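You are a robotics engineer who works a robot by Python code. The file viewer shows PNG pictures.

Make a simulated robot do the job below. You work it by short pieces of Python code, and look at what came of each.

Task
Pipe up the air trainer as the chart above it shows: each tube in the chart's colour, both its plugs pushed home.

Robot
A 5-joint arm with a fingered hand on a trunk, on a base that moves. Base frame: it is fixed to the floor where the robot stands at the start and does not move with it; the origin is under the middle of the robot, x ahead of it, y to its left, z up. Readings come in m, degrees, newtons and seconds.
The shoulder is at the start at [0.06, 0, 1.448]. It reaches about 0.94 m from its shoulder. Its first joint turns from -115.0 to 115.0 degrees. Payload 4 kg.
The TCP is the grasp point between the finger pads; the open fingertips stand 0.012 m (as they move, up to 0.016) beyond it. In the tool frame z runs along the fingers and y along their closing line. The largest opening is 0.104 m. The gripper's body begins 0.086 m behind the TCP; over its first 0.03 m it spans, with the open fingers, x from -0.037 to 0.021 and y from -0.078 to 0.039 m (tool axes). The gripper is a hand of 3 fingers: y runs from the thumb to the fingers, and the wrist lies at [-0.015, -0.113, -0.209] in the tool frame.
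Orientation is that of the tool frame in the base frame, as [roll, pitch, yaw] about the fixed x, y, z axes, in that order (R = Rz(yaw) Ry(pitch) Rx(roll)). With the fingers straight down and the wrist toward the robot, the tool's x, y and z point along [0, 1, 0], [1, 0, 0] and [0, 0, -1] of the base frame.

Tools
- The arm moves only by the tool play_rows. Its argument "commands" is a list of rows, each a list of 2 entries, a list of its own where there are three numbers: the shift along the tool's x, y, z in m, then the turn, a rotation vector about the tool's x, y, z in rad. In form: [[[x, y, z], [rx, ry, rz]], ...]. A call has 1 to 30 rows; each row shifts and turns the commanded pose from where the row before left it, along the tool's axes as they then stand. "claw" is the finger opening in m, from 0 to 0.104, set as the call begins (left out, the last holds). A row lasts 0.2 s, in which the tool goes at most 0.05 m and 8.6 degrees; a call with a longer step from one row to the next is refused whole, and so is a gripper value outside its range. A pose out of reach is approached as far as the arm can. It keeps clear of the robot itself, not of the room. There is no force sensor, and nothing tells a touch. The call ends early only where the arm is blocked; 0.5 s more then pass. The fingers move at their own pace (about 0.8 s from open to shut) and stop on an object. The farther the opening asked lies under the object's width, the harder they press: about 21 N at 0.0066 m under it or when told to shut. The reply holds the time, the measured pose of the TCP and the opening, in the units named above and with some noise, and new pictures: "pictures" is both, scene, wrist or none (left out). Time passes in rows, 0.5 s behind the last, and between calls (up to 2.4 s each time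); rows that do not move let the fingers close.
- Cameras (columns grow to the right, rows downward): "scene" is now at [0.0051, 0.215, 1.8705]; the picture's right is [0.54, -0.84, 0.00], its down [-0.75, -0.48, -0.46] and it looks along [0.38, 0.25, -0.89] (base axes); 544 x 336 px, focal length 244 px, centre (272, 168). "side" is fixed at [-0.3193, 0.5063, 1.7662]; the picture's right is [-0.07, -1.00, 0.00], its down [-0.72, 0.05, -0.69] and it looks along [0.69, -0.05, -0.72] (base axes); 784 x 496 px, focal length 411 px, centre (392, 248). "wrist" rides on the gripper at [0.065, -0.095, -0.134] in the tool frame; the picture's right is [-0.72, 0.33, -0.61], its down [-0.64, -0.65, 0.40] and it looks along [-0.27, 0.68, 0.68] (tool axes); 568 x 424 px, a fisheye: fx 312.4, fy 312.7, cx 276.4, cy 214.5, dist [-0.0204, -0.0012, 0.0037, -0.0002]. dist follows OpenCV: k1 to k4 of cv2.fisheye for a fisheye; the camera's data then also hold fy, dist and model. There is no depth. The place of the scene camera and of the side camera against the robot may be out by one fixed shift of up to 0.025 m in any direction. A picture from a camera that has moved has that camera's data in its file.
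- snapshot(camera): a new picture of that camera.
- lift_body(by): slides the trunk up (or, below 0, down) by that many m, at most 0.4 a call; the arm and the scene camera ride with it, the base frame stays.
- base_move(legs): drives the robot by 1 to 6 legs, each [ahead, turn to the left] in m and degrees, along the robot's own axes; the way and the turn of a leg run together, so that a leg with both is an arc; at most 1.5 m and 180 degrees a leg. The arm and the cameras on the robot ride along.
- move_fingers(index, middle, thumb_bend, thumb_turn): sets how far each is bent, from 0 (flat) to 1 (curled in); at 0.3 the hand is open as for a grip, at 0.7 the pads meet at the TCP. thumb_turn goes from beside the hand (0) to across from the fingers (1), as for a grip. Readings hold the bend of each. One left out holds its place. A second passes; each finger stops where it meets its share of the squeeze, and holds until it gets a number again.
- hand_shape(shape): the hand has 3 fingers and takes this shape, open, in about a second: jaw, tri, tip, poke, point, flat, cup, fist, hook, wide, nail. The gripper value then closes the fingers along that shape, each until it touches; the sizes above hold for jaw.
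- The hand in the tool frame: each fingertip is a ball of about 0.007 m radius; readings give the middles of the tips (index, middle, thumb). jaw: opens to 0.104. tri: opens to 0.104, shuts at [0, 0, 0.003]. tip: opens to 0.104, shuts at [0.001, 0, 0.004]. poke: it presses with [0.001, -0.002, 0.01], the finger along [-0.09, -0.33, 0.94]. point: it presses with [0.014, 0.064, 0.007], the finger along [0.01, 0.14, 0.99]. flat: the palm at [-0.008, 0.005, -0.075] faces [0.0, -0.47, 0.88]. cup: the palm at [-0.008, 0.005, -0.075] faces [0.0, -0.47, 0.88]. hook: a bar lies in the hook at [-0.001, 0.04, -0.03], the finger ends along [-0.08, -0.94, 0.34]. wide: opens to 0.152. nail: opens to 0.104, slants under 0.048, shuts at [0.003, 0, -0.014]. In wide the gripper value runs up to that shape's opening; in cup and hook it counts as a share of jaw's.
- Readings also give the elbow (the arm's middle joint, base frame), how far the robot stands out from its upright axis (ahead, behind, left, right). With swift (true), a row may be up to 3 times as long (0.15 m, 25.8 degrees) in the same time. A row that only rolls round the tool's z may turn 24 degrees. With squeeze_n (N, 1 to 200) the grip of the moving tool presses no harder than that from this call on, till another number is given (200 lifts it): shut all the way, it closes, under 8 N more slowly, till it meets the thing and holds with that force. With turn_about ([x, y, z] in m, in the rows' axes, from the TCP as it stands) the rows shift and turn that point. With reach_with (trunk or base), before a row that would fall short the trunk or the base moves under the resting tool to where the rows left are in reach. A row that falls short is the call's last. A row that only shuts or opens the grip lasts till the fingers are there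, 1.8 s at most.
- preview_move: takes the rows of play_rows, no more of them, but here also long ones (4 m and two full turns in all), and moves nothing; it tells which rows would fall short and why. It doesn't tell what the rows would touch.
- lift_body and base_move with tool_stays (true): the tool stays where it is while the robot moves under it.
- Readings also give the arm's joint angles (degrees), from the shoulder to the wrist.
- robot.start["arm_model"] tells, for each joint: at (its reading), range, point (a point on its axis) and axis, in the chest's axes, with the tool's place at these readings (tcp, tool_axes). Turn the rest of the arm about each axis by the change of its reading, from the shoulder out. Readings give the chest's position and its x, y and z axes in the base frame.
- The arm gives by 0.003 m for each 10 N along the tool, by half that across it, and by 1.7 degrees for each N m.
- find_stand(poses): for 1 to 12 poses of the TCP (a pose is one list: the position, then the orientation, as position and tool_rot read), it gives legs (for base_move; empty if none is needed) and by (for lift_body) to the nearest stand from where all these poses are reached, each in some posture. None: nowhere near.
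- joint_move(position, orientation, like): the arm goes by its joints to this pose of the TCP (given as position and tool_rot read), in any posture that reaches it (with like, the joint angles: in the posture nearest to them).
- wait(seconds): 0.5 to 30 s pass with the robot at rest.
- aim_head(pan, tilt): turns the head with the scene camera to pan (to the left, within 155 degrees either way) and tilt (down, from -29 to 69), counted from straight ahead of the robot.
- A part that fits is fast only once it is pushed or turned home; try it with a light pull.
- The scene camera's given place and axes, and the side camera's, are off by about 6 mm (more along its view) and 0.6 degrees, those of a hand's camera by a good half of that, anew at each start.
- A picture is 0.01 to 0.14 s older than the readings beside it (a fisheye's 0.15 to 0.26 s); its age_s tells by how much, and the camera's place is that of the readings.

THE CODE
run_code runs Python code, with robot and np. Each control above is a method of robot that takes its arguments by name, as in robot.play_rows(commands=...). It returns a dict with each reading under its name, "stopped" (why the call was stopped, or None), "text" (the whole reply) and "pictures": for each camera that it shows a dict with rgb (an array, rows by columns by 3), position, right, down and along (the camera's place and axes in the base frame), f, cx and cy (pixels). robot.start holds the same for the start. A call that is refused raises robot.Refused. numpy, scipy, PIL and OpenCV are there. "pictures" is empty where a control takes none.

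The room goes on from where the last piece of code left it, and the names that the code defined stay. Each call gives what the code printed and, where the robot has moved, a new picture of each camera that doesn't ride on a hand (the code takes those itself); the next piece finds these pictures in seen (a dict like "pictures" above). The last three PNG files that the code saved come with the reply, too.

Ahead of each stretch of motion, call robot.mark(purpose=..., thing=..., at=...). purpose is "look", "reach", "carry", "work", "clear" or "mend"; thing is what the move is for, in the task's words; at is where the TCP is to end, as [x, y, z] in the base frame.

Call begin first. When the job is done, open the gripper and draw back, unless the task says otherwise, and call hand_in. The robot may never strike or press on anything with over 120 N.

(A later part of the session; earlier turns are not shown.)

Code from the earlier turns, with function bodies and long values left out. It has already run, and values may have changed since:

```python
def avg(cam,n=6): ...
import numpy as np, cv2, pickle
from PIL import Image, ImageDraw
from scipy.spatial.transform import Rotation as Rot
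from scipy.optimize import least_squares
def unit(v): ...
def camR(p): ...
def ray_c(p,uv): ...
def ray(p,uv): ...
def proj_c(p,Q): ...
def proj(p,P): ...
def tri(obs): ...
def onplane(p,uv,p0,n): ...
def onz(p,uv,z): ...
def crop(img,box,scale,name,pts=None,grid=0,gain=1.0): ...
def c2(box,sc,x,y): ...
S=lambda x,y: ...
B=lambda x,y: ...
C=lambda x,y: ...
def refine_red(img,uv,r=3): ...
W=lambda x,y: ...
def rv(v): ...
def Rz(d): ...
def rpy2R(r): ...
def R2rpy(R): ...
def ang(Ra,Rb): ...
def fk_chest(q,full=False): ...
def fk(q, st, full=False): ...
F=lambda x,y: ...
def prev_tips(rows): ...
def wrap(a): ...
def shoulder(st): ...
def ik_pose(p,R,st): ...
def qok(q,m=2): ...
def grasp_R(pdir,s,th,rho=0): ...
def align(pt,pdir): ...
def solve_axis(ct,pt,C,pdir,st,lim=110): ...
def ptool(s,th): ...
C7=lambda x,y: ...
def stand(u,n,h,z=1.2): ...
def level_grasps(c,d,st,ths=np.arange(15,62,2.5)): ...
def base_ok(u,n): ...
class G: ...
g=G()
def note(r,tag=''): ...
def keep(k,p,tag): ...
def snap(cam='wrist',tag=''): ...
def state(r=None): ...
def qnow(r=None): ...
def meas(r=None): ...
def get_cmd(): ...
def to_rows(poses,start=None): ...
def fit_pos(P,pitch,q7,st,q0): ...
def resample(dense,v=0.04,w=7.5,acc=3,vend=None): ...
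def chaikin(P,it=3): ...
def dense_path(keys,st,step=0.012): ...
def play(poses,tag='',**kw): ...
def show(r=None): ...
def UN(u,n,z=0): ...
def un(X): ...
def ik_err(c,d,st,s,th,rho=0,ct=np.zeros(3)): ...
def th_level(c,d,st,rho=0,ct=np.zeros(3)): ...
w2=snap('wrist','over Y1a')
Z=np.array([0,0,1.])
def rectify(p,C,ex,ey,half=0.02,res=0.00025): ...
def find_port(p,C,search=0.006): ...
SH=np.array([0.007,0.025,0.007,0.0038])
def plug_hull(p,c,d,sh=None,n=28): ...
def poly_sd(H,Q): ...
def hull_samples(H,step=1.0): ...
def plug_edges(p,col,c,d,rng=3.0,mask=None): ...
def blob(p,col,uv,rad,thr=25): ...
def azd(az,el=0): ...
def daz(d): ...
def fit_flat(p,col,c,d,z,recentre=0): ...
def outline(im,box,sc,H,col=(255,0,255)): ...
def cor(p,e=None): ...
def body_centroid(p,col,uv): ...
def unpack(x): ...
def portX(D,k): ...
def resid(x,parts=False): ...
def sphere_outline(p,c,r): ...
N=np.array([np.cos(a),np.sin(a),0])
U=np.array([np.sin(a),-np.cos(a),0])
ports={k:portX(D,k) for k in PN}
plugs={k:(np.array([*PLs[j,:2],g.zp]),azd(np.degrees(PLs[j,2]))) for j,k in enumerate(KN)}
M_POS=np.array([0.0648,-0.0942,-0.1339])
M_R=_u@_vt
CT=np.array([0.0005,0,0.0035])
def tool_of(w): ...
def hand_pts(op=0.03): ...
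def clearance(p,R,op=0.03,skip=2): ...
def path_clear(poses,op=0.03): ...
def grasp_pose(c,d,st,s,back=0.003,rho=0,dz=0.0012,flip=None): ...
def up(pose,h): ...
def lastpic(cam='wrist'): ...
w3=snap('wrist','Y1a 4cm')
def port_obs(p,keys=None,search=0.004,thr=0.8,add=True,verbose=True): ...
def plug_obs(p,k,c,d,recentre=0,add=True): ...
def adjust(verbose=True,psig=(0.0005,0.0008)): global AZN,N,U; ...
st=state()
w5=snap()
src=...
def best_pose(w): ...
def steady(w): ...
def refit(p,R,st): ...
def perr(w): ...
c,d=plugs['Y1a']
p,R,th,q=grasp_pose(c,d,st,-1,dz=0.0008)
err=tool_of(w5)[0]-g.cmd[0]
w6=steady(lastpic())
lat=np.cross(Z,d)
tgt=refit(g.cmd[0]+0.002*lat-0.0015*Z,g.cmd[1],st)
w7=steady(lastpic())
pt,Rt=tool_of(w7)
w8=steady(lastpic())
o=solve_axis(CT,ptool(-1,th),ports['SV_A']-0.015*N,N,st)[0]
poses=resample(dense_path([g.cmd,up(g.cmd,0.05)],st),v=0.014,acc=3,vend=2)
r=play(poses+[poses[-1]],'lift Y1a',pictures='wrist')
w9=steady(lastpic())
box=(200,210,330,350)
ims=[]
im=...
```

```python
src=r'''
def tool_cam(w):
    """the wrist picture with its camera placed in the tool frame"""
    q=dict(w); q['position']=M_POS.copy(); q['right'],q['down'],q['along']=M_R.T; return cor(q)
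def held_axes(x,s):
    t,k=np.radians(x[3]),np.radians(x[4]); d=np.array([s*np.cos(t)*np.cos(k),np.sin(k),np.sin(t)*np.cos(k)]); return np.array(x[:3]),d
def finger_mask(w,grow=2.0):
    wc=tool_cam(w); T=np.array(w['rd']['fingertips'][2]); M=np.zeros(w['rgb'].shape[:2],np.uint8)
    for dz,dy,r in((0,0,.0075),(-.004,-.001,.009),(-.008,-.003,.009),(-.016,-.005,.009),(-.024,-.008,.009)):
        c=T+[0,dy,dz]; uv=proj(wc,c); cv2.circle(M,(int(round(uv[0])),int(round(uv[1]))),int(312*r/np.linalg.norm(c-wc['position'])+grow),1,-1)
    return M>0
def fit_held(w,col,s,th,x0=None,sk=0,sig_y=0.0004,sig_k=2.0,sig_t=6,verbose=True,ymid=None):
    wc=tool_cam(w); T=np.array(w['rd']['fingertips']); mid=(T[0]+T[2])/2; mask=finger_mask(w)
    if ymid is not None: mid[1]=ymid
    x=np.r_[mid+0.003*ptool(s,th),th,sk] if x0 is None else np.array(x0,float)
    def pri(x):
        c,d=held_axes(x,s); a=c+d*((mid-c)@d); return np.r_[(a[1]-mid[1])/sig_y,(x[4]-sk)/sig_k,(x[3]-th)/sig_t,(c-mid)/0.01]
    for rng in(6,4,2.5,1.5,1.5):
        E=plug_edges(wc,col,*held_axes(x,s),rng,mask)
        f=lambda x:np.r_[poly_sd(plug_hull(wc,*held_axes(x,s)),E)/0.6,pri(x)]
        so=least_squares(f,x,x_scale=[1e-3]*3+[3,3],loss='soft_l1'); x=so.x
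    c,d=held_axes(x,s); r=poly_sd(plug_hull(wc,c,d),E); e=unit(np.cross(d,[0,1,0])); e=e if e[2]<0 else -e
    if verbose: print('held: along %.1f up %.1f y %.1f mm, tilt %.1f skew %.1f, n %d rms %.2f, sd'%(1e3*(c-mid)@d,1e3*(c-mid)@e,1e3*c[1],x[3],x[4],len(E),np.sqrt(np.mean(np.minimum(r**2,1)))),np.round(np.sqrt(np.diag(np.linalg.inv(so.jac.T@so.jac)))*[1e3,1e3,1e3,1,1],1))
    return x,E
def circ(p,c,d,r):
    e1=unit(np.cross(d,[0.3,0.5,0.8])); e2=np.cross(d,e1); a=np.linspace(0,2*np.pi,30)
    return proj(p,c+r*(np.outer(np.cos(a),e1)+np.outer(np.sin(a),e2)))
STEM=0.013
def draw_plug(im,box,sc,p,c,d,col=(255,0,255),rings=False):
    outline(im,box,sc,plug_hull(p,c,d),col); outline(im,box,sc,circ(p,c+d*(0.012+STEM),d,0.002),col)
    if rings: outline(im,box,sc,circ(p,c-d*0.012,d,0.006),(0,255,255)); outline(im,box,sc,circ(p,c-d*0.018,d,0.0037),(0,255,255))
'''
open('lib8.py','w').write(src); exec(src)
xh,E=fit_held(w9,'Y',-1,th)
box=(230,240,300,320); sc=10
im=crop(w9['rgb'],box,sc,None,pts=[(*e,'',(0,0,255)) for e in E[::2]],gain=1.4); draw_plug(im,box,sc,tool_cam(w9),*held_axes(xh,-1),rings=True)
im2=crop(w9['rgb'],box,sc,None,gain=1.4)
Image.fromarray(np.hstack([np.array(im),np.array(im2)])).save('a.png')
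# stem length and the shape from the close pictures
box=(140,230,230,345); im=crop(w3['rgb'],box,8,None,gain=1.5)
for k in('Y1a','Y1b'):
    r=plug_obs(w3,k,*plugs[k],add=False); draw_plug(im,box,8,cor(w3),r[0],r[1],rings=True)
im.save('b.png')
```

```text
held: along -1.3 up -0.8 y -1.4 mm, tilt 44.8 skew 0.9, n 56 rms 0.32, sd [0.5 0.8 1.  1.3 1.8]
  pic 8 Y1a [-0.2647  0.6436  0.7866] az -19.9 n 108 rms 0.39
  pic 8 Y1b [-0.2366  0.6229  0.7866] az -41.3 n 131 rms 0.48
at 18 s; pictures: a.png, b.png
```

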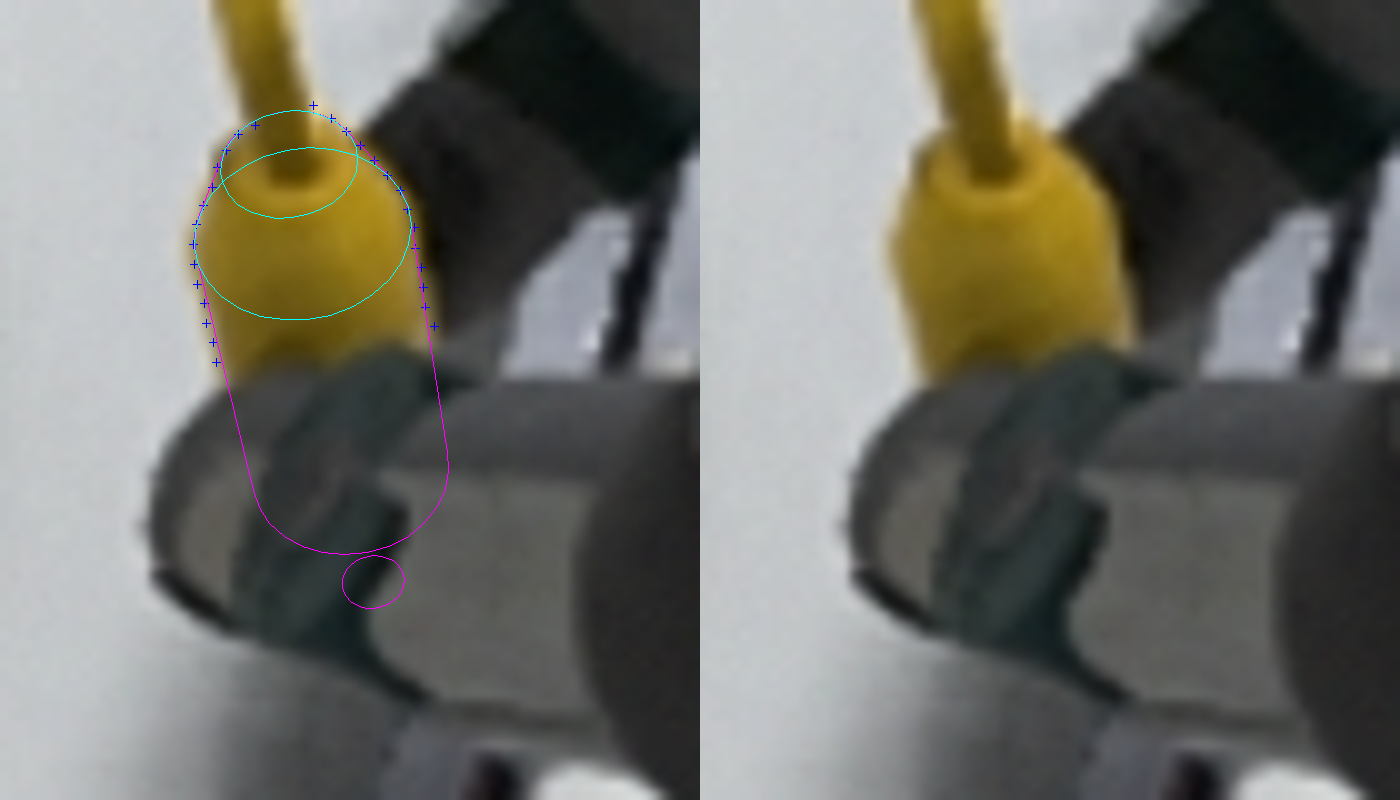

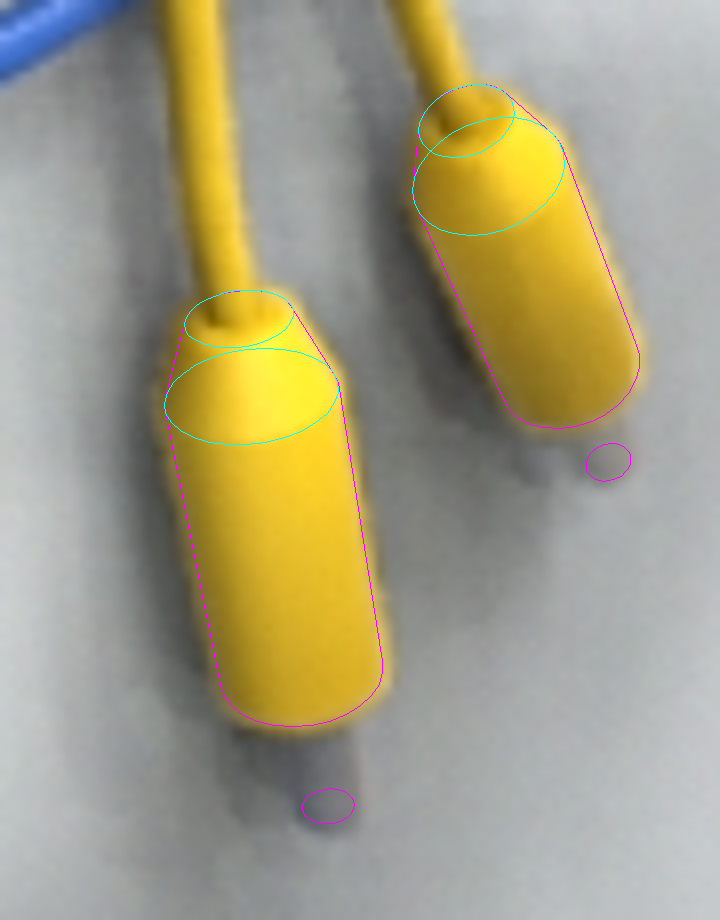

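```python
OB=[]
for i,k,uv,c_,d_ in g.LO:
    pc=cor(g.pics[i]); r=fit_flat(pc,k[0],c_,d_,g.zp)
    if r is not None: OB.append((pc,k,r))
def shape_res(y):
    out=[]
    for j,(pc,k,r) in enumerate(OB):
        x=y[5+3*j:][:3]; out.append(poly_sd(plug_hull(pc,np.array([x[0],x[1],g.zp]),azd(x[2]),y[:4],n=20),r[2])-y[4])
    return np.concatenate(out)
from scipy.sparse import lil_matrix
ns=[len(r[2]) for _,_,r in OB]; Sp=lil_matrix((sum(ns),5+3*len(OB))); Sp[:,:5]=1; o_=0
for j,n_ in enumerate(ns): Sp[o_:o_+n_,5+3*j:8+3*j]=1; o_+=n_
y0=np.r_[SH,0,np.ravel([[r[0][0],r[0][1],daz(r[1])] for _,_,r in OB])]
so=least_squares(shape_res,y0,jac_sparsity=Sp,x_scale=np.r_[[1e-3]*4,1,[1e-3,1e-3,3]*len(OB)],loss='soft_l1',f_scale=.3,max_nfev=25)
print(so.x[:5]*[1e3,1e3,1e3,1e3,1],np.sqrt(np.mean(shape_res(y0)**2)),np.sqrt(np.mean(so.fun**2)))
o_=0
for (pc,k,r),n_ in zip(OB,ns): print(pc['id'],k,round(np.linalg.norm(r[0]-pc['position']),2),np.round(np.median(so.fun[o_:o_+n_]),2),end=' | '); o_+=n_
print()
for tag,rd,cm in g.log:
    if cm is not None and 'chest position' in rd:
        qq,e=ik_pose(*cm,state(rd)); print(tag,np.round(qnow(rd)-qq,2),round(e,2))
```

```text
[ 6.5129 24.0246  6.4993  4.0758 -0.5143] 0.3097957927791472 0.20671025526352652
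5 Y1a 0.25 -0.03 | 5 Y1b 0.23 -0.03 | 5 B1a 0.34 -0.18 | 5 B1b 0.34 -0.14 | 5 R1a 0.34 0.01 | 5 R1b 0.31 0.08 | 5 B3a 0.25 -0.1 | 5 B3b 0.27 -0.12 | 4 B1a 0.52 0.06 | 4 B1b 0.52 0.05 | 4 R1a 0.52 0.16 | 4 R1b 0.5 0.16 | 4 Y1a 0.46 0.14 | 2 B4a 0.58 0.1 | 2 B4b 0.55 0.06 | 8 B1a 0.31 -0.05 | 8 B1b 0.31 -0.13 | 8 B3a 0.21 -0.07 | 10 Y1a 0.19 0.04 | 10 Y1b 0.17 0.11 | 10 B1a 0.31 -0.06 | 10 B1b 0.3 -0.04 | 10 B3a 0.2 -0.11 | 8 Y1a 0.2 0.1 | 8 Y1b 0.18 0.12 | 
shape [-0.5   0.04 -0.05 -0.    0.36] 0.29
over Y1a high [ 0.05 -0.04 -0.3   0.55  0.17] 0.02
lower [ -0.02  28.15  -0.17 -27.77   0.31] 0.08
over Y1a 4cm [ 0.03  0.26 -0.86  0.55  0.01] 0.0
over Y1a 14mm [-0.12  0.08 -0.5   0.45 -0.35] 0.0
at Y1a [-0.03  0.01  0.13 -0.37 -0.04] 0.01
settle Y1a [ 0.03 -0.35  0.67 -0.54 -0.25] -0.03
close Y1a [ 0.01 -0.2   0.46 -0.67 -0.15] -0.02
lift Y1a [ 0.11 -0.1   0.34 -0.36 -0.2 ] -0.09
at 18 s; pictures: none, as the robot has not moved
```

```python
s4=open('lib4.py').read().replace("x=q+e*n","x=q+(e+0.5)*n").replace("SH=np.array([0.007,0.025,0.007,0.0038])","SH=np.array([0.0065,0.024,0.0065,0.0041])"); open('lib4.py','w').write(s4); exec(s4)
s5=open('lib5.py').read().replace("g.zp-0.006)","g.zp-0.0065)"); open('lib5.py','w').write(s5); exec(s5)
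xh,E=fit_held(w9,'Y',-1,th)
for w in (w7,w6):
    r=fit_flat(cor(w),'Y',*plugs['Y1a'],g.zp); pt,Rt=tool_of(w); print(Rt.T@(r[0]-pt),Rt.T@r[1],r[3])
print(held_axes(xh,-1))
src=r'''
def tip_of(h): return h[0]+h[1]*(0.012+STEM)
def ins_pose(h,k,gap,st,off=np.zeros(3),dirn=None):
    L=solve_axis(tip_of(h),h[1],ports[k]-gap*N+off,N if dirn is None else dirn,st)
    if not L: raise RuntimeError('port out of reach')
    return L[0][1],L[0][2]
def tip_err(w,h,k,use=None,verbose=True):
    """where the stem's tip stands against port k (u, n, z in m), the camera's place mended by the ports it sees"""
    obs=port_obs(w,use,add=False,verbose=False); pc=cor(w)
    def cam(e): return cor(pc,e)
    ks=list(obs); X=np.array([ports[j] for j in ks]).reshape(-1,3); uv=np.array([obs[j][1] for j in ks]).reshape(-1,2)
    f=lambda e:np.r_[((proj(cam(e),X)-uv)/0.3).ravel(),e[:3]/0.0007,e[3:]/0.001]
    e=least_squares(f,np.zeros(6),x_scale=1e-3,loss='soft_l1').x if ks else np.zeros(6)
    q=cam(e); tc=tool_cam(w); Rw=camR(q)@camR(tc).T; tip=q['position']+Rw@(tip_of(h)-tc['position']); d=Rw@h[1]
    pt,Rt=tool_of(w); t0=pt+Rt@tip_of(h)
    if verbose: print('pic',w['id'],'tip-port mm',np.round(1e3*un(tip-ports[k]),1),'by readings',np.round(1e3*un(t0-ports[k]),1),'cmd',np.round(1e3*un(w['cmd'][0]+w['cmd'][1]@tip_of(h)-ports[k]),1),'az %.1f el %.1f'%(daz(d),np.degrees(np.arcsin(d[2]))),ks,'res %.2f'%(np.sqrt(np.mean(f(e)[:2*len(ks)]**2))*.3 if ks else 0))
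    return un(tip-ports[k])
'''
open('lib9.py','w').write(src); exec(src)
h=held_axes(xh,-1); st=state()
goal=ins_pose(h,'SV_A',0.04,st); via=refit(*up(g.cmd,0.05),st)
poses=resample(dense_path([g.cmd,via,goal],st),v=0.025,w=6,acc=2,vend=4); print(len(poses),path_clear(poses,0.012))
r=play(poses+[poses[-1]]*2,'before SV_A',pictures='both'); show(); print(r['fingertips'],np.round(qnow()-ik_pose(*g.cmd,st)[0],2))
w10=steady(lastpic()); print(perr(w10)); port_obs(w10,add=True)
xh2,E=fit_held(w10,'Y',-1,th); h=held_axes(xh2,-1); tip_err(w10,h,'SV_A')
im=crop(w10['rgb'],(0,0,568,424),2,None); draw_plug(im,(0,0),2,tool_cam(w10),*h); im.save('a.png')
d_=snap('side'); crop(d_['rgb'],(230,190,380,310),7,'b.png',gain=1.4)
```

```text
held: along 0.3 up -1.3 y -0.8 mm, tilt 44.8 skew 0.2, n 57 rms 0.21, sd [0.4 0.4 0.6 1.2 1.6]
[-0.0015  0.0005  0.0077] [-0.7392  0.0173  0.6732] 0.4142095092422535
[-0.0018  0.0021  0.0083] [-0.7398  0.031   0.6721] 0.43188789098574315
(array([ 0.0018, -0.0008,  0.0048]), array([-0.7097,  0.0028,  0.7045]))
9 min clearance table 0.076 panel 0.065
t 19.9 tcp unz [-0.372   0.6945  0.9386] err mm (u,n,z) [-2.9 -1.1  1.3] rot err [ 0.17 -0.02  0.19] w 0.008 q [-68.2  62.5  67.2   7.1 -77.6] chest [0.0003 0.0003 0.     1.2   ]
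[[0.0007, 0.0113, 0.0033], [-0.0088, -0.0012, -0.059], [-0.0003, -0.0105, 0.0024]] [-0.17 -0.21  0.17 -0.08  0.09]
pic 16 off cmd mm [-2.8 -1.1  1.9] deg [0.03 0.11 0.15]
  pic 16 SD_A [-0.1 -0.   1.6] 0.99
  pic 16 SV_A [-0.1 -0.   1.1] 0.97
  pic 16 SV_B [0.1 0.  1.1] 0.98
  pic 16 S1 [ 0.2 -0.   0.8] 0.97
  pic 16 S2 [0.5 0.  0.8] 0.96
held: along 1.5 up -2.9 y 0.3 mm, tilt 41.4 skew 1.5, n 57 rms 0.17, sd [0.5 0.4 0.6 1.5 1.9]
pic 16 tip-port mm [ -4.9 -39.1   1.1] by readings [ -4.8 -39.8   2.5] cmd [ -1.9 -38.7   0.5] az 2.5 el 2.8 ['SD_A', 'SV_A', 'SV_B', 'S1', 'S2'] res 0.07
at 22 s; pictures: scene, side, a.png, b.png
```

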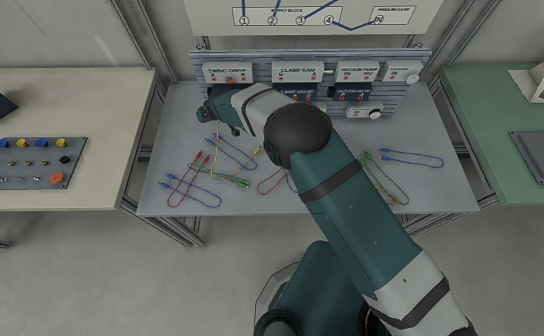

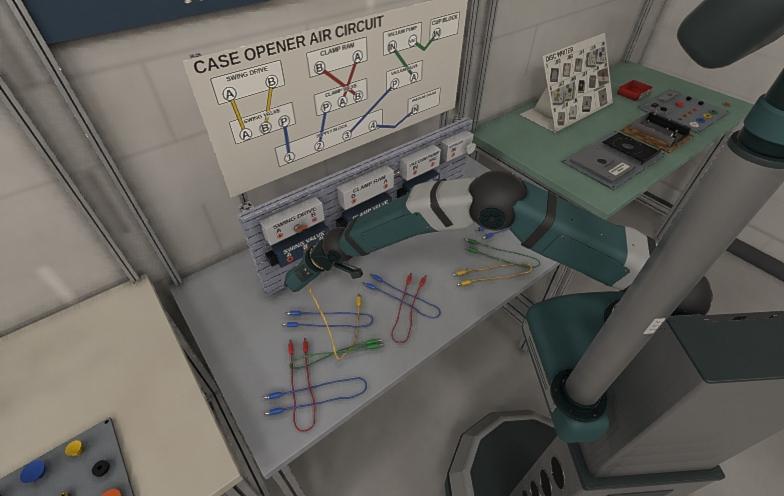

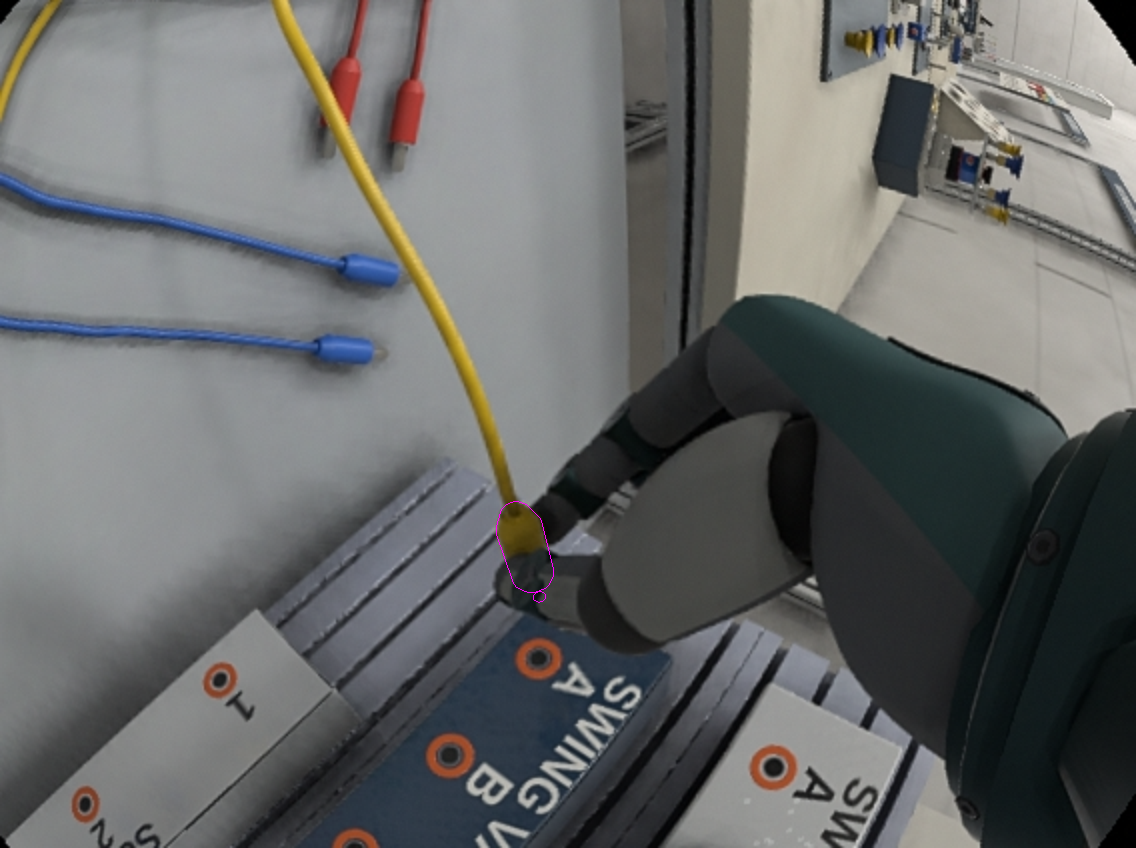

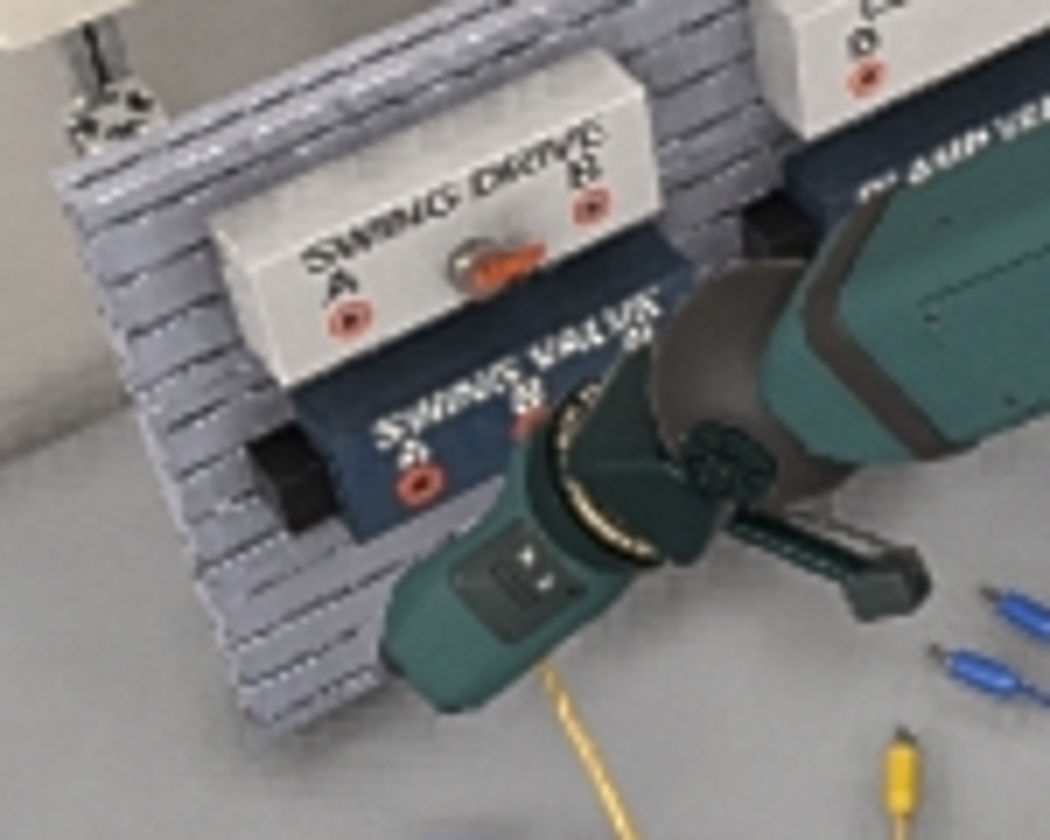

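```python
w11=snap(); print(w11['age_s'],1e3*un(w11['position']-w10['pos0'][0]))
for w in (w9,w10,w11):
    x,E=fit_held(w,'Y',-1,th,ymid=0,sig_y=0.0002); print(x[:3]*1e3,tip_of(held_axes(x,-1))*1e3)
xh=x; h=held_axes(xh,-1)
tip_err(w11,h,'SV_A')
box=(232,240,292,315); ims=[]
for w in (w9,w10,w11): ims.append(np.array(crop(w['rgb'],box,7.5,None,grid=10,gain=1.6)))
Image.fromarray(np.hstack(ims)).save('a.png')
crop(lastpic('side')['rgb'],(250,280,420,440),6,'b.png',gain=1.4)
```

```text
0.208 [-0.0279 -0.2219 -0.2   ]
held: along 1.2 up -1.7 y -0.0 mm, tilt 44.7 skew 0.4, n 57 rms 0.25, sd [0.4 0.2 0.4 1.2 1.6]
[ 1.3834 -0.0289  5.7566] [-16.3735   0.1518  23.3537]
held: along 1.2 up -2.8 y -0.0 mm, tilt 41.1 skew 1.2, n 58 rms 0.18, sd [0.4 0.2 0.4 1.4 1.8]
[ 1.1093 -0.0012  5.718 ] [-17.7323   0.5095  22.1415]
held: along 1.7 up -3.3 y 0.0 mm, tilt 40.3 skew 0.8, n 57 rms 0.20, sd [0.4 0.2 0.4 1.4 1.7]
[1.0133 0.0172 6.5139] [-18.0523   0.3841  22.6807]
pic 18 tip-port mm [ -4.9 -39.    1.6] by readings [ -4.6 -39.7   3.3] cmd [ -1.5 -38.4   0.8] az 2.2 el 4.0 ['SD_A', 'SV_A', 'SV_B', 'S1', 'S2'] res 0.06
at 23 s; pictures: a.png, b.png
```

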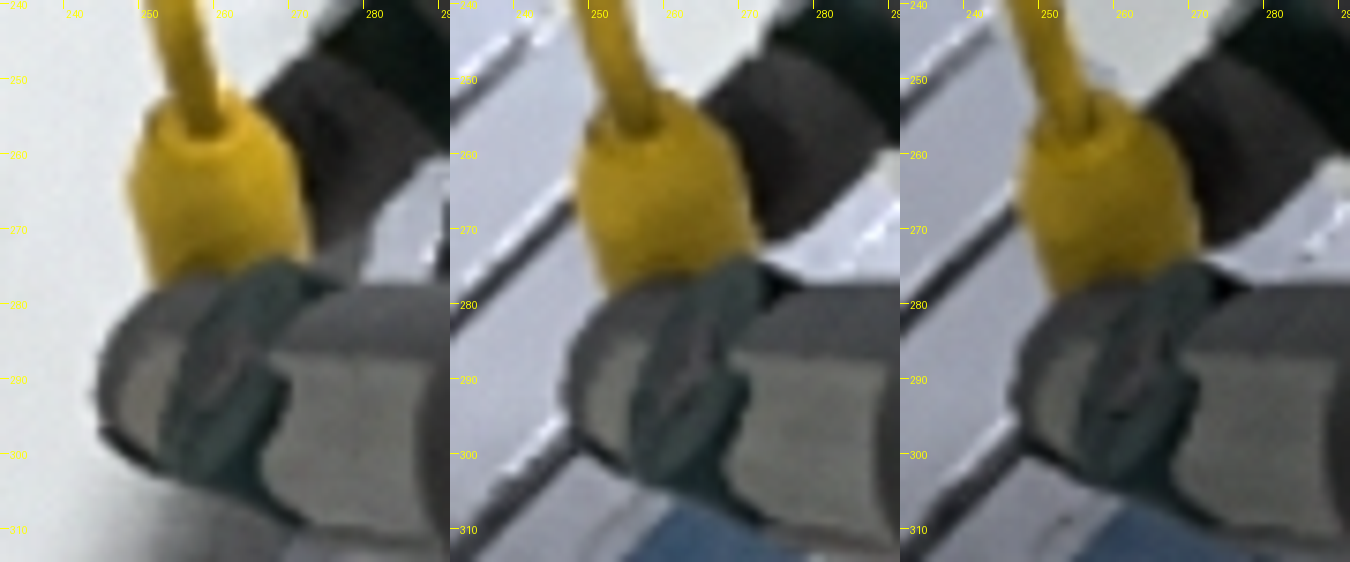

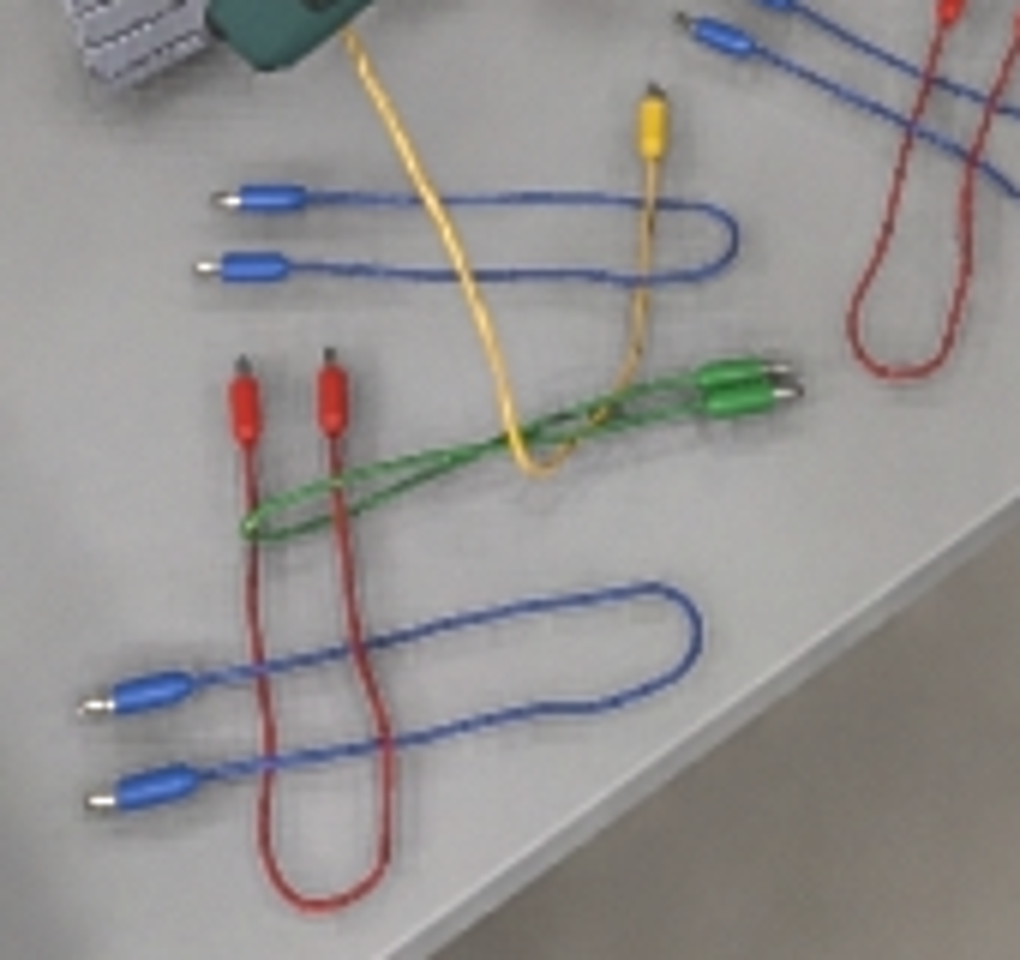

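```python
src=r'''
def ins_path(h,k,gaps,st,offs):
    return [ins_pose(h,k,gp,st,UN(*o)) for gp,o in zip(gaps,offs)]
def blend(goal,n,st):
    """n rows from the commanded pose to goal, slowing down"""
    D=dense_path([g.cmd,goal],st,0.002); f=np.sin(np.arange(1,n+1)/n*np.pi/2)
    out=[]
    for x in f*(len(D)-1):
        i=min(int(x),len(D)-2); t=x-i; a,b=D[i],D[i+1]; out.append((a[0]+t*(b[0]-a[0]),a[1]@rv(t*Rot.from_matrix(a[1].T@b[1]).as_rotvec())))
    return out
def cmd_tip(h,k,pose=None):
    p,R=pose or g.cmd; return un(p+R@tip_of(h)-ports[k])
'''
open('lib10.py','w').write(src); exec(src)
adjust(psig=(0.0004,0.0007))
x,E=fit_held(w11,'Y',-1,th,ymid=0,sig_y=0.0002); h=held_axes(x,-1); tip_err(w11,h,'SV_A')
k='SV_A'
poses=blend(ins_pose(h,k,0.008,st),6,st)
robot.mark(purpose='work',thing='push yellow plug into swing valve A',at=[float(v) for v in ins_pose(h,k,-0.013,st)[0]])
r=play(poses+[poses[-1]]*2,'near SV_A',squeeze_n=8,pictures='wrist'); show(); print(np.round(qnow()-ik_pose(*g.cmd,st)[0],2))
wa=steady(lastpic()); x,E=fit_held(wa,'Y',-1,th,x0=x,ymid=0,sig_y=0.0002); h=held_axes(x,-1); print(x[:3]*1e3); e=tip_err(wa,h,k)
off=cmd_tip(h,k)-e; print('offset',1e3*off)
poses=ins_path(h,k,[0.006,0.004,0.002,0,-0.002,-0.004,-0.004],st,[off*[1,0,1]]*7)
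r=play(poses,'enter SV_A',pictures='wrist'); show(); print(np.round(qnow()-ik_pose(*g.cmd,st)[0],2))
wb=steady(lastpic()); x,E=fit_held(wb,'Y',-1,th,x0=x,ymid=0,sig_y=0.0002); h2=held_axes(x,-1); print(x[:3]*1e3); tip_err(wb,h2,k)
box=(200,230,330,370); ims=[]
for w,hh in ((wa,h),(wb,h2)):
    im=crop(w['rgb'],box,5,None,gain=1.4); draw_plug(im,box,5,tool_cam(w),*hh); outline(im,box,5,circ(cor(w),ports[k],N,0.0085),(0,255,0)); ims.append(np.array(im))
Image.fromarray(np.hstack(ims)).save('a.png')
```

```text
rms 0.61 wrist [-1.2 -1.2 -4.2 -4.2 -1.4 -3.9] +- [0.4 0.6 0.8 2.6 1.  1.1]
az 33.84 n0 0.7633+-0.0011 rows [0.8383 0.9333 1.0283] zp 0.7867+-0.0006 S1 u -0.2708 pic rms [0.41 0.55 0.38 0.6  0.37 0.32]
held: along 1.7 up -3.3 y 0.0 mm, tilt 40.3 skew 0.8, n 58 rms 0.22, sd [0.4 0.2 0.4 1.4 1.7]
pic 18 tip-port mm [ -4.6 -39.2   1.8] by readings [ -4.4 -39.7   3.2] cmd [ -1.3 -38.3   0.7] az 2.0 el 3.9 ['SD_A', 'SV_A', 'SV_B', 'S1', 'S2'] res 0.06
t 24.4 tcp unz [-0.367   0.727   0.9386] err mm (u,n,z) [0.8 0.2 0.1] rot err [-0.1  -0.07  0.11] w 0.0062 q [-66.8  69.6  50.7  21.  -76.8] chest [0.0002 0.0003 0.     1.2   ]
[-0.06 -0.1   0.17 -0.01 -0.07]
held: along 1.4 up -2.8 y -0.0 mm, tilt 38.5 skew 0.5, n 57 rms 0.22, sd [0.4 0.2 0.4 1.5 1.6]
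[ 1.414  -0.0012  7.0429]
pic 19 tip-port mm [-0.7 -8.3 -0.1] by readings [ 0.3 -7.8  0.3] cmd [ 0.1 -7.9  0.1] az 0.4 el 1.8 ['SD_A', 'SV_B', 'S1', 'S2'] res 0.05
offset [0.8272 0.4064 0.202 ]
t 26.4 tcp unz [-0.369   0.7383  0.9396] err mm (u,n,z) [-1.6 -0.7  0.2] rot err [ 0.1   0.12 -0.01] w 0.0074 q [-66.3  74.3  40.3  28.9 -76.8] chest [0.     0.0002 0.0115 1.2   ]
[-0.05  0.1  -0.21  0.11  0.12]
held: along 0.5 up -3.1 y 0.0 mm, tilt 40.4 skew 0.2, n 60 rms 0.22, sd [0.4 0.2 0.4 1.3 1.6]
[3.035  0.0012 6.2804]
pic 20 tip-port mm [-0.6  2.  -0.9] by readings [ 0.2  2.  -0.8] cmd [ 1.4  2.2 -0.9] az -1.0 el -1.7 ['SD_A', 'SV_B', 'SV_P', 'S1', 'S2'] res 0.05
at 26 s; pictures: scene, side, a.png
```

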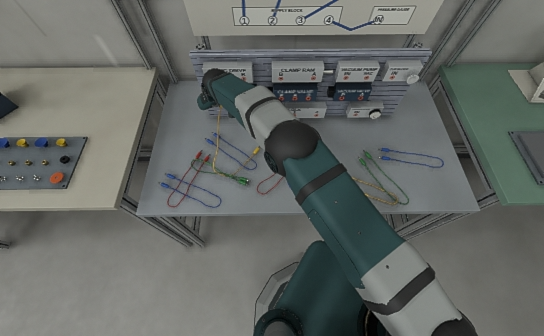

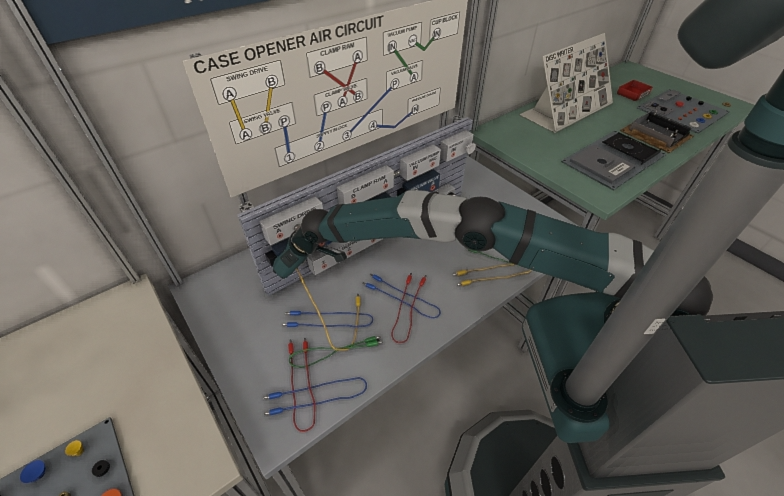

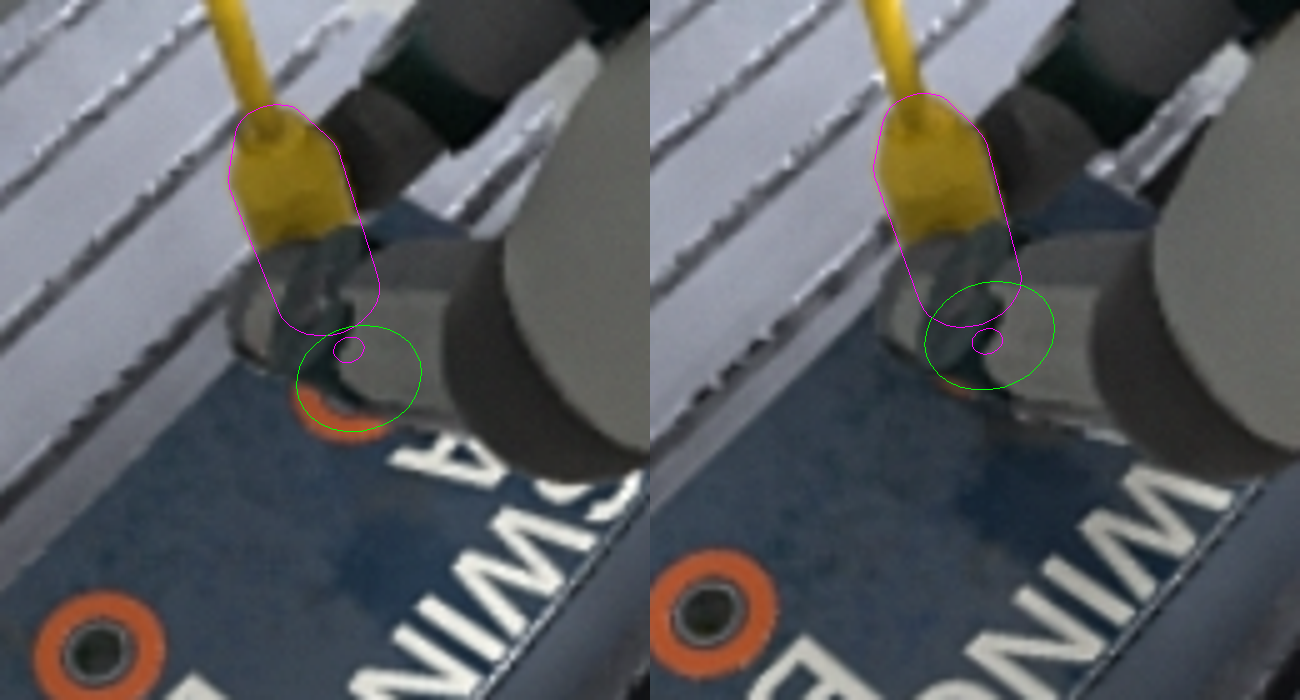

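```python
ims=[]
for w,k_ in ((w2,'Y1b'),(w3,'Y1b'),(w2,'B3a'),(w3,'B3a'),(w10,'R1b'),(w10,'B1a')):
    pc=cor(w); r=fit_flat(pc,k_[0],*plugs[k_],g.zp); c_,d_=r[:2]; e1=unit(np.cross(d_,c_-pc['position']))
    im,t=rectify(pc,c_+d_*0.012,d_,e1,0.02,0.0001); im=Image.fromarray(np.clip(im*1.4,0,255).astype(np.uint8)); dr=ImageDraw.Draw(im)
    for mm in range(0,20,2): dr.line([(200+mm*10,250),(200+mm*10,260 if mm%10 else 275)],fill=(255,0,0))
    for mm in (-3,3): dr.line([(380,200+mm*10),(400,200+mm*10)],fill=(255,0,0))
    dr.text((5,5),'%d %s view %.0f'%(w['id'],k_,np.degrees(np.arccos(d_@unit(c_-pc['position'])))),fill=(255,255,255)); ims.append(np.array(im)[80:320])
Image.fromarray(np.vstack([np.hstack(ims[:3]),np.hstack(ims[3:])])).save('a.png')
X,_,_=find_port(cor(wb),ports['SV_B']); im,t=rectify(cor(wb),X,U,Z,0.012,0.00005); Image.fromarray(np.clip(im*1.5,0,255).astype(np.uint8)).save('b.png')
```

```text
at 26 s; pictures: a.png, b.png
```

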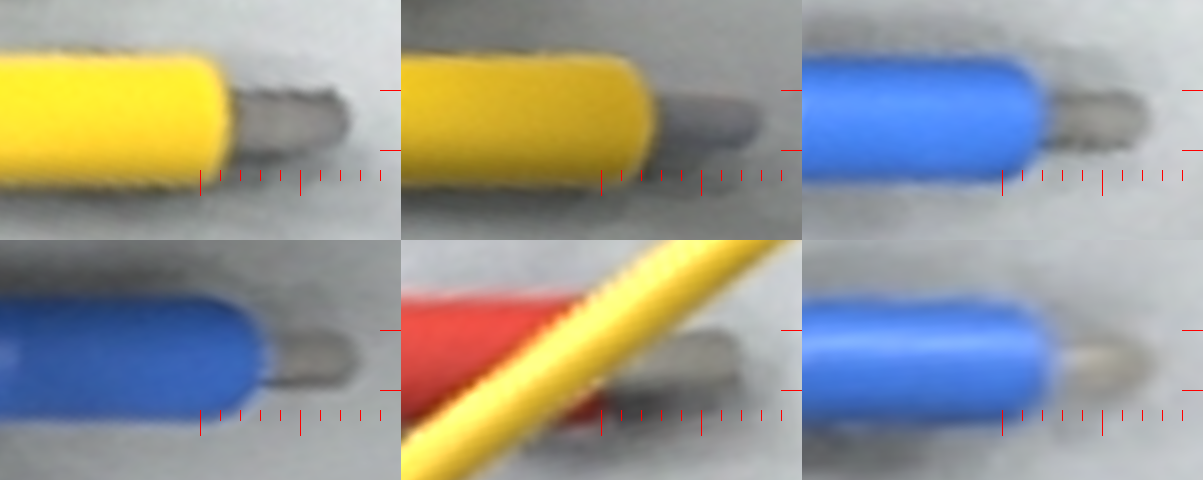

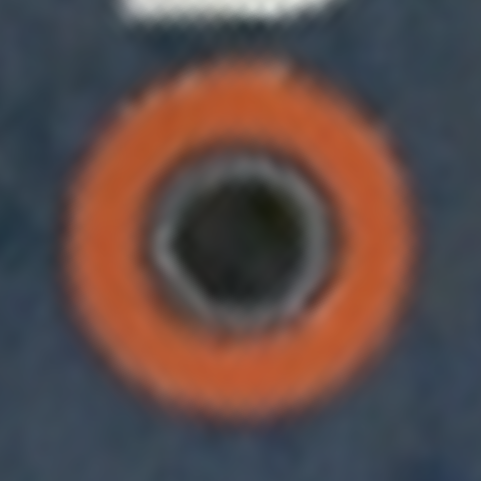

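```python
STEM=0.014; s8=open('lib8.py').read().replace('STEM=0.013','STEM=0.014'); open('lib8.py','w').write(s8)
print(cmd_tip(h,k))
poses=ins_path(h,k,[-0.0065,-0.008,-0.0095,-0.011,-0.011],st,[[0.0004,0,0.0003]]*5)
r=play(poses,'push SV_A',squeeze_n=14,pictures='wrist'); show(); print(np.round(qnow()-ik_pose(*g.cmd,st)[0],2))
wc_=steady(lastpic()); x,E=fit_held(wc_,'Y',-1,th,x0=x,ymid=0,sig_y=0.0002); h3=held_axes(x,-1); print(x[:3]*1e3); tip_err(wc_,h3,k)
ims=[]
for w,hh in ((wb,h2),(wc_,h3)):
    im=crop(w['rgb'],box,5,None,gain=1.4); draw_plug(im,box,5,tool_cam(w),*hh); outline(im,box,5,circ(cor(w),ports[k],N,0.0085),(0,255,0)); ims.append(np.array(im))
Image.fromarray(np.hstack(ims)).save('a.png')
```

```text
[0.0008 0.005  0.0002]
t 27.9 tcp unz [-0.3674  0.7446  0.9417] err mm (u,n,z) [ 0.4 -0.4  2.2] rot err [ 0.16 -0.03  0.01] w 0.0046 q [-66.1  75.9  36.8  30.7 -76.9] chest [0.0001 0.0002 0.     1.2   ]
[-0.05 -0.32  0.35 -0.22  0.26]
numpy/_core/fromnumeric.py:3860: RuntimeWarning: Mean of empty slice.
  return _methods._mean(a, axis=axis, dtype=dtype,
numpy/_core/_methods.py:144: RuntimeWarning: invalid value encountered in scalar divide
  ret = ret.dtype.type(ret / rcount)
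held: along -0.0 up 0.0 y -0.0 mm, tilt 42.1 skew 0.0, n 0 rms nan, sd [10.   0.2 10.   6.   2. ]
[ 1.1  -0.    2.55]
pic 21 tip-port mm [-1.8  7.7  4.2] by readings [-0.8  8.6  4.5] cmd [-0.2  8.4  2.3] az -1.9 el -3.1 ['SD_A', 'SV_B', 'SV_P', 'S1', 'S2'] res 0.09
at 28 s; pictures: scene, side, a.png
```

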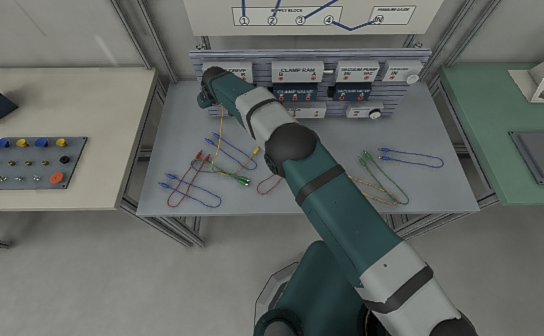

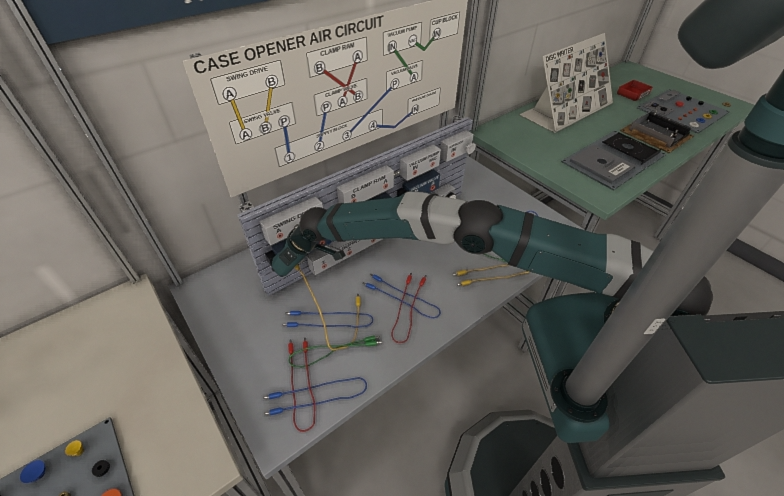

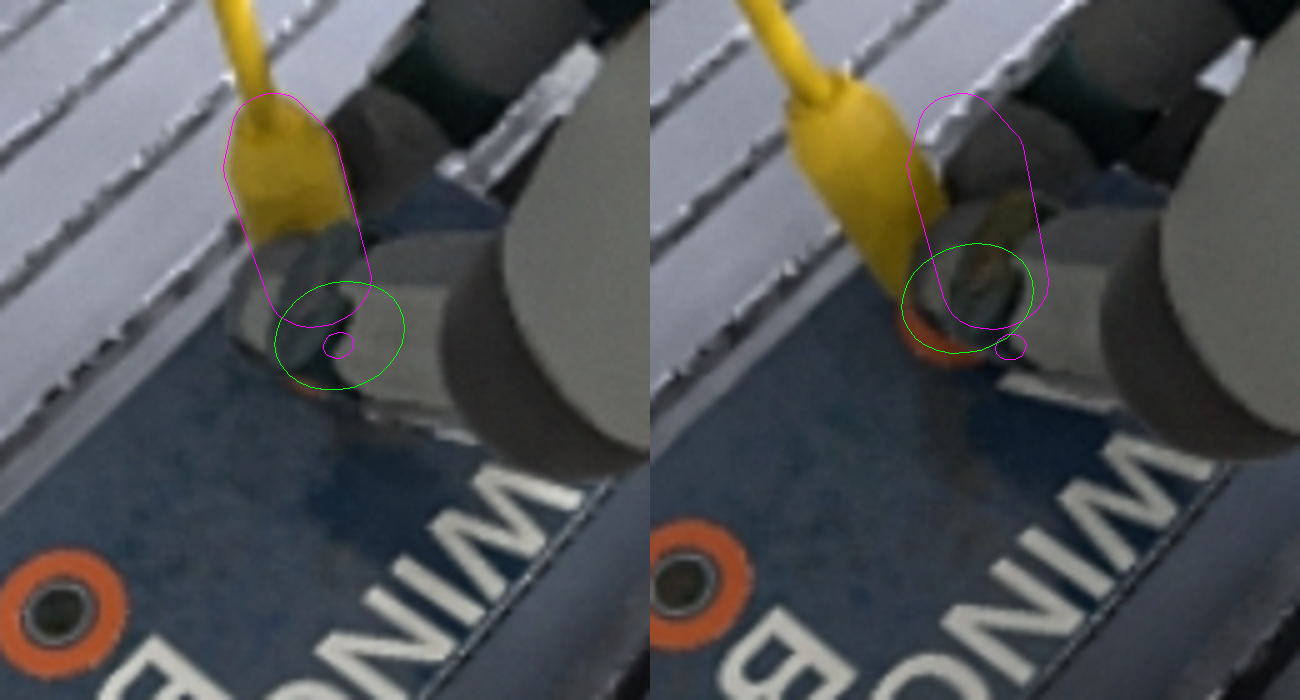

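```python
wd=snap(); 
ims=[]
for w in (wc_,wd):
    im=crop(w['rgb'],(190,215,330,345),5,None,gain=1.6,grid=20); ims.append(np.array(im))
Image.fromarray(np.hstack(ims)).save('a.png')
crop(wd['rgb'],(0,0,568,424),2,'b.png')
print(g.last['fingertips'],g.last['bend'])
for tag,rd,cm in g.log[-6:]: print(tag,rd['grip_width'],rd['fingertips'][0],rd['fingertips'][2],rd['bend'])
```

```text
[[0.0023, 0.0046, 0.003], [-0.0089, -0.0043, -0.051], [-0.0001, -0.0063, 0.0021]] [0.71, 0.95, 0.68, 1.0]
close Y1a 0.0105 [-0.0007, 0.0146, 0.0051] [-0.0002, -0.0135, 0.0034] [0.62, 0.93, 0.65, 1.0]
lift Y1a 0.0067 [0.0009, 0.0105, 0.0045] [0.0013, -0.0121, 0.0029] [0.66, 1.0, 0.66, 1.0]
before SV_A 0.008 [0.0007, 0.0113, 0.0033] [-0.0003, -0.0105, 0.0024] [0.66, 1.0, 0.66, 1.0]
near SV_A 0.0062 [0.0009, 0.0113, 0.0044] [0.0007, -0.0114, 0.0036] [0.66, 0.98, 0.67, 1.0]
enter SV_A 0.0074 [0.0014, 0.0094, 0.0042] [0.0015, -0.0105, 0.003] [0.67, 0.99, 0.66, 1.0]
push SV_A 0.0046 [0.0023, 0.0046, 0.003] [-0.0001, -0.0063, 0.0021] [0.71, 0.95, 0.68, 1.0]
at 28 s; pictures: a.png, b.png
```

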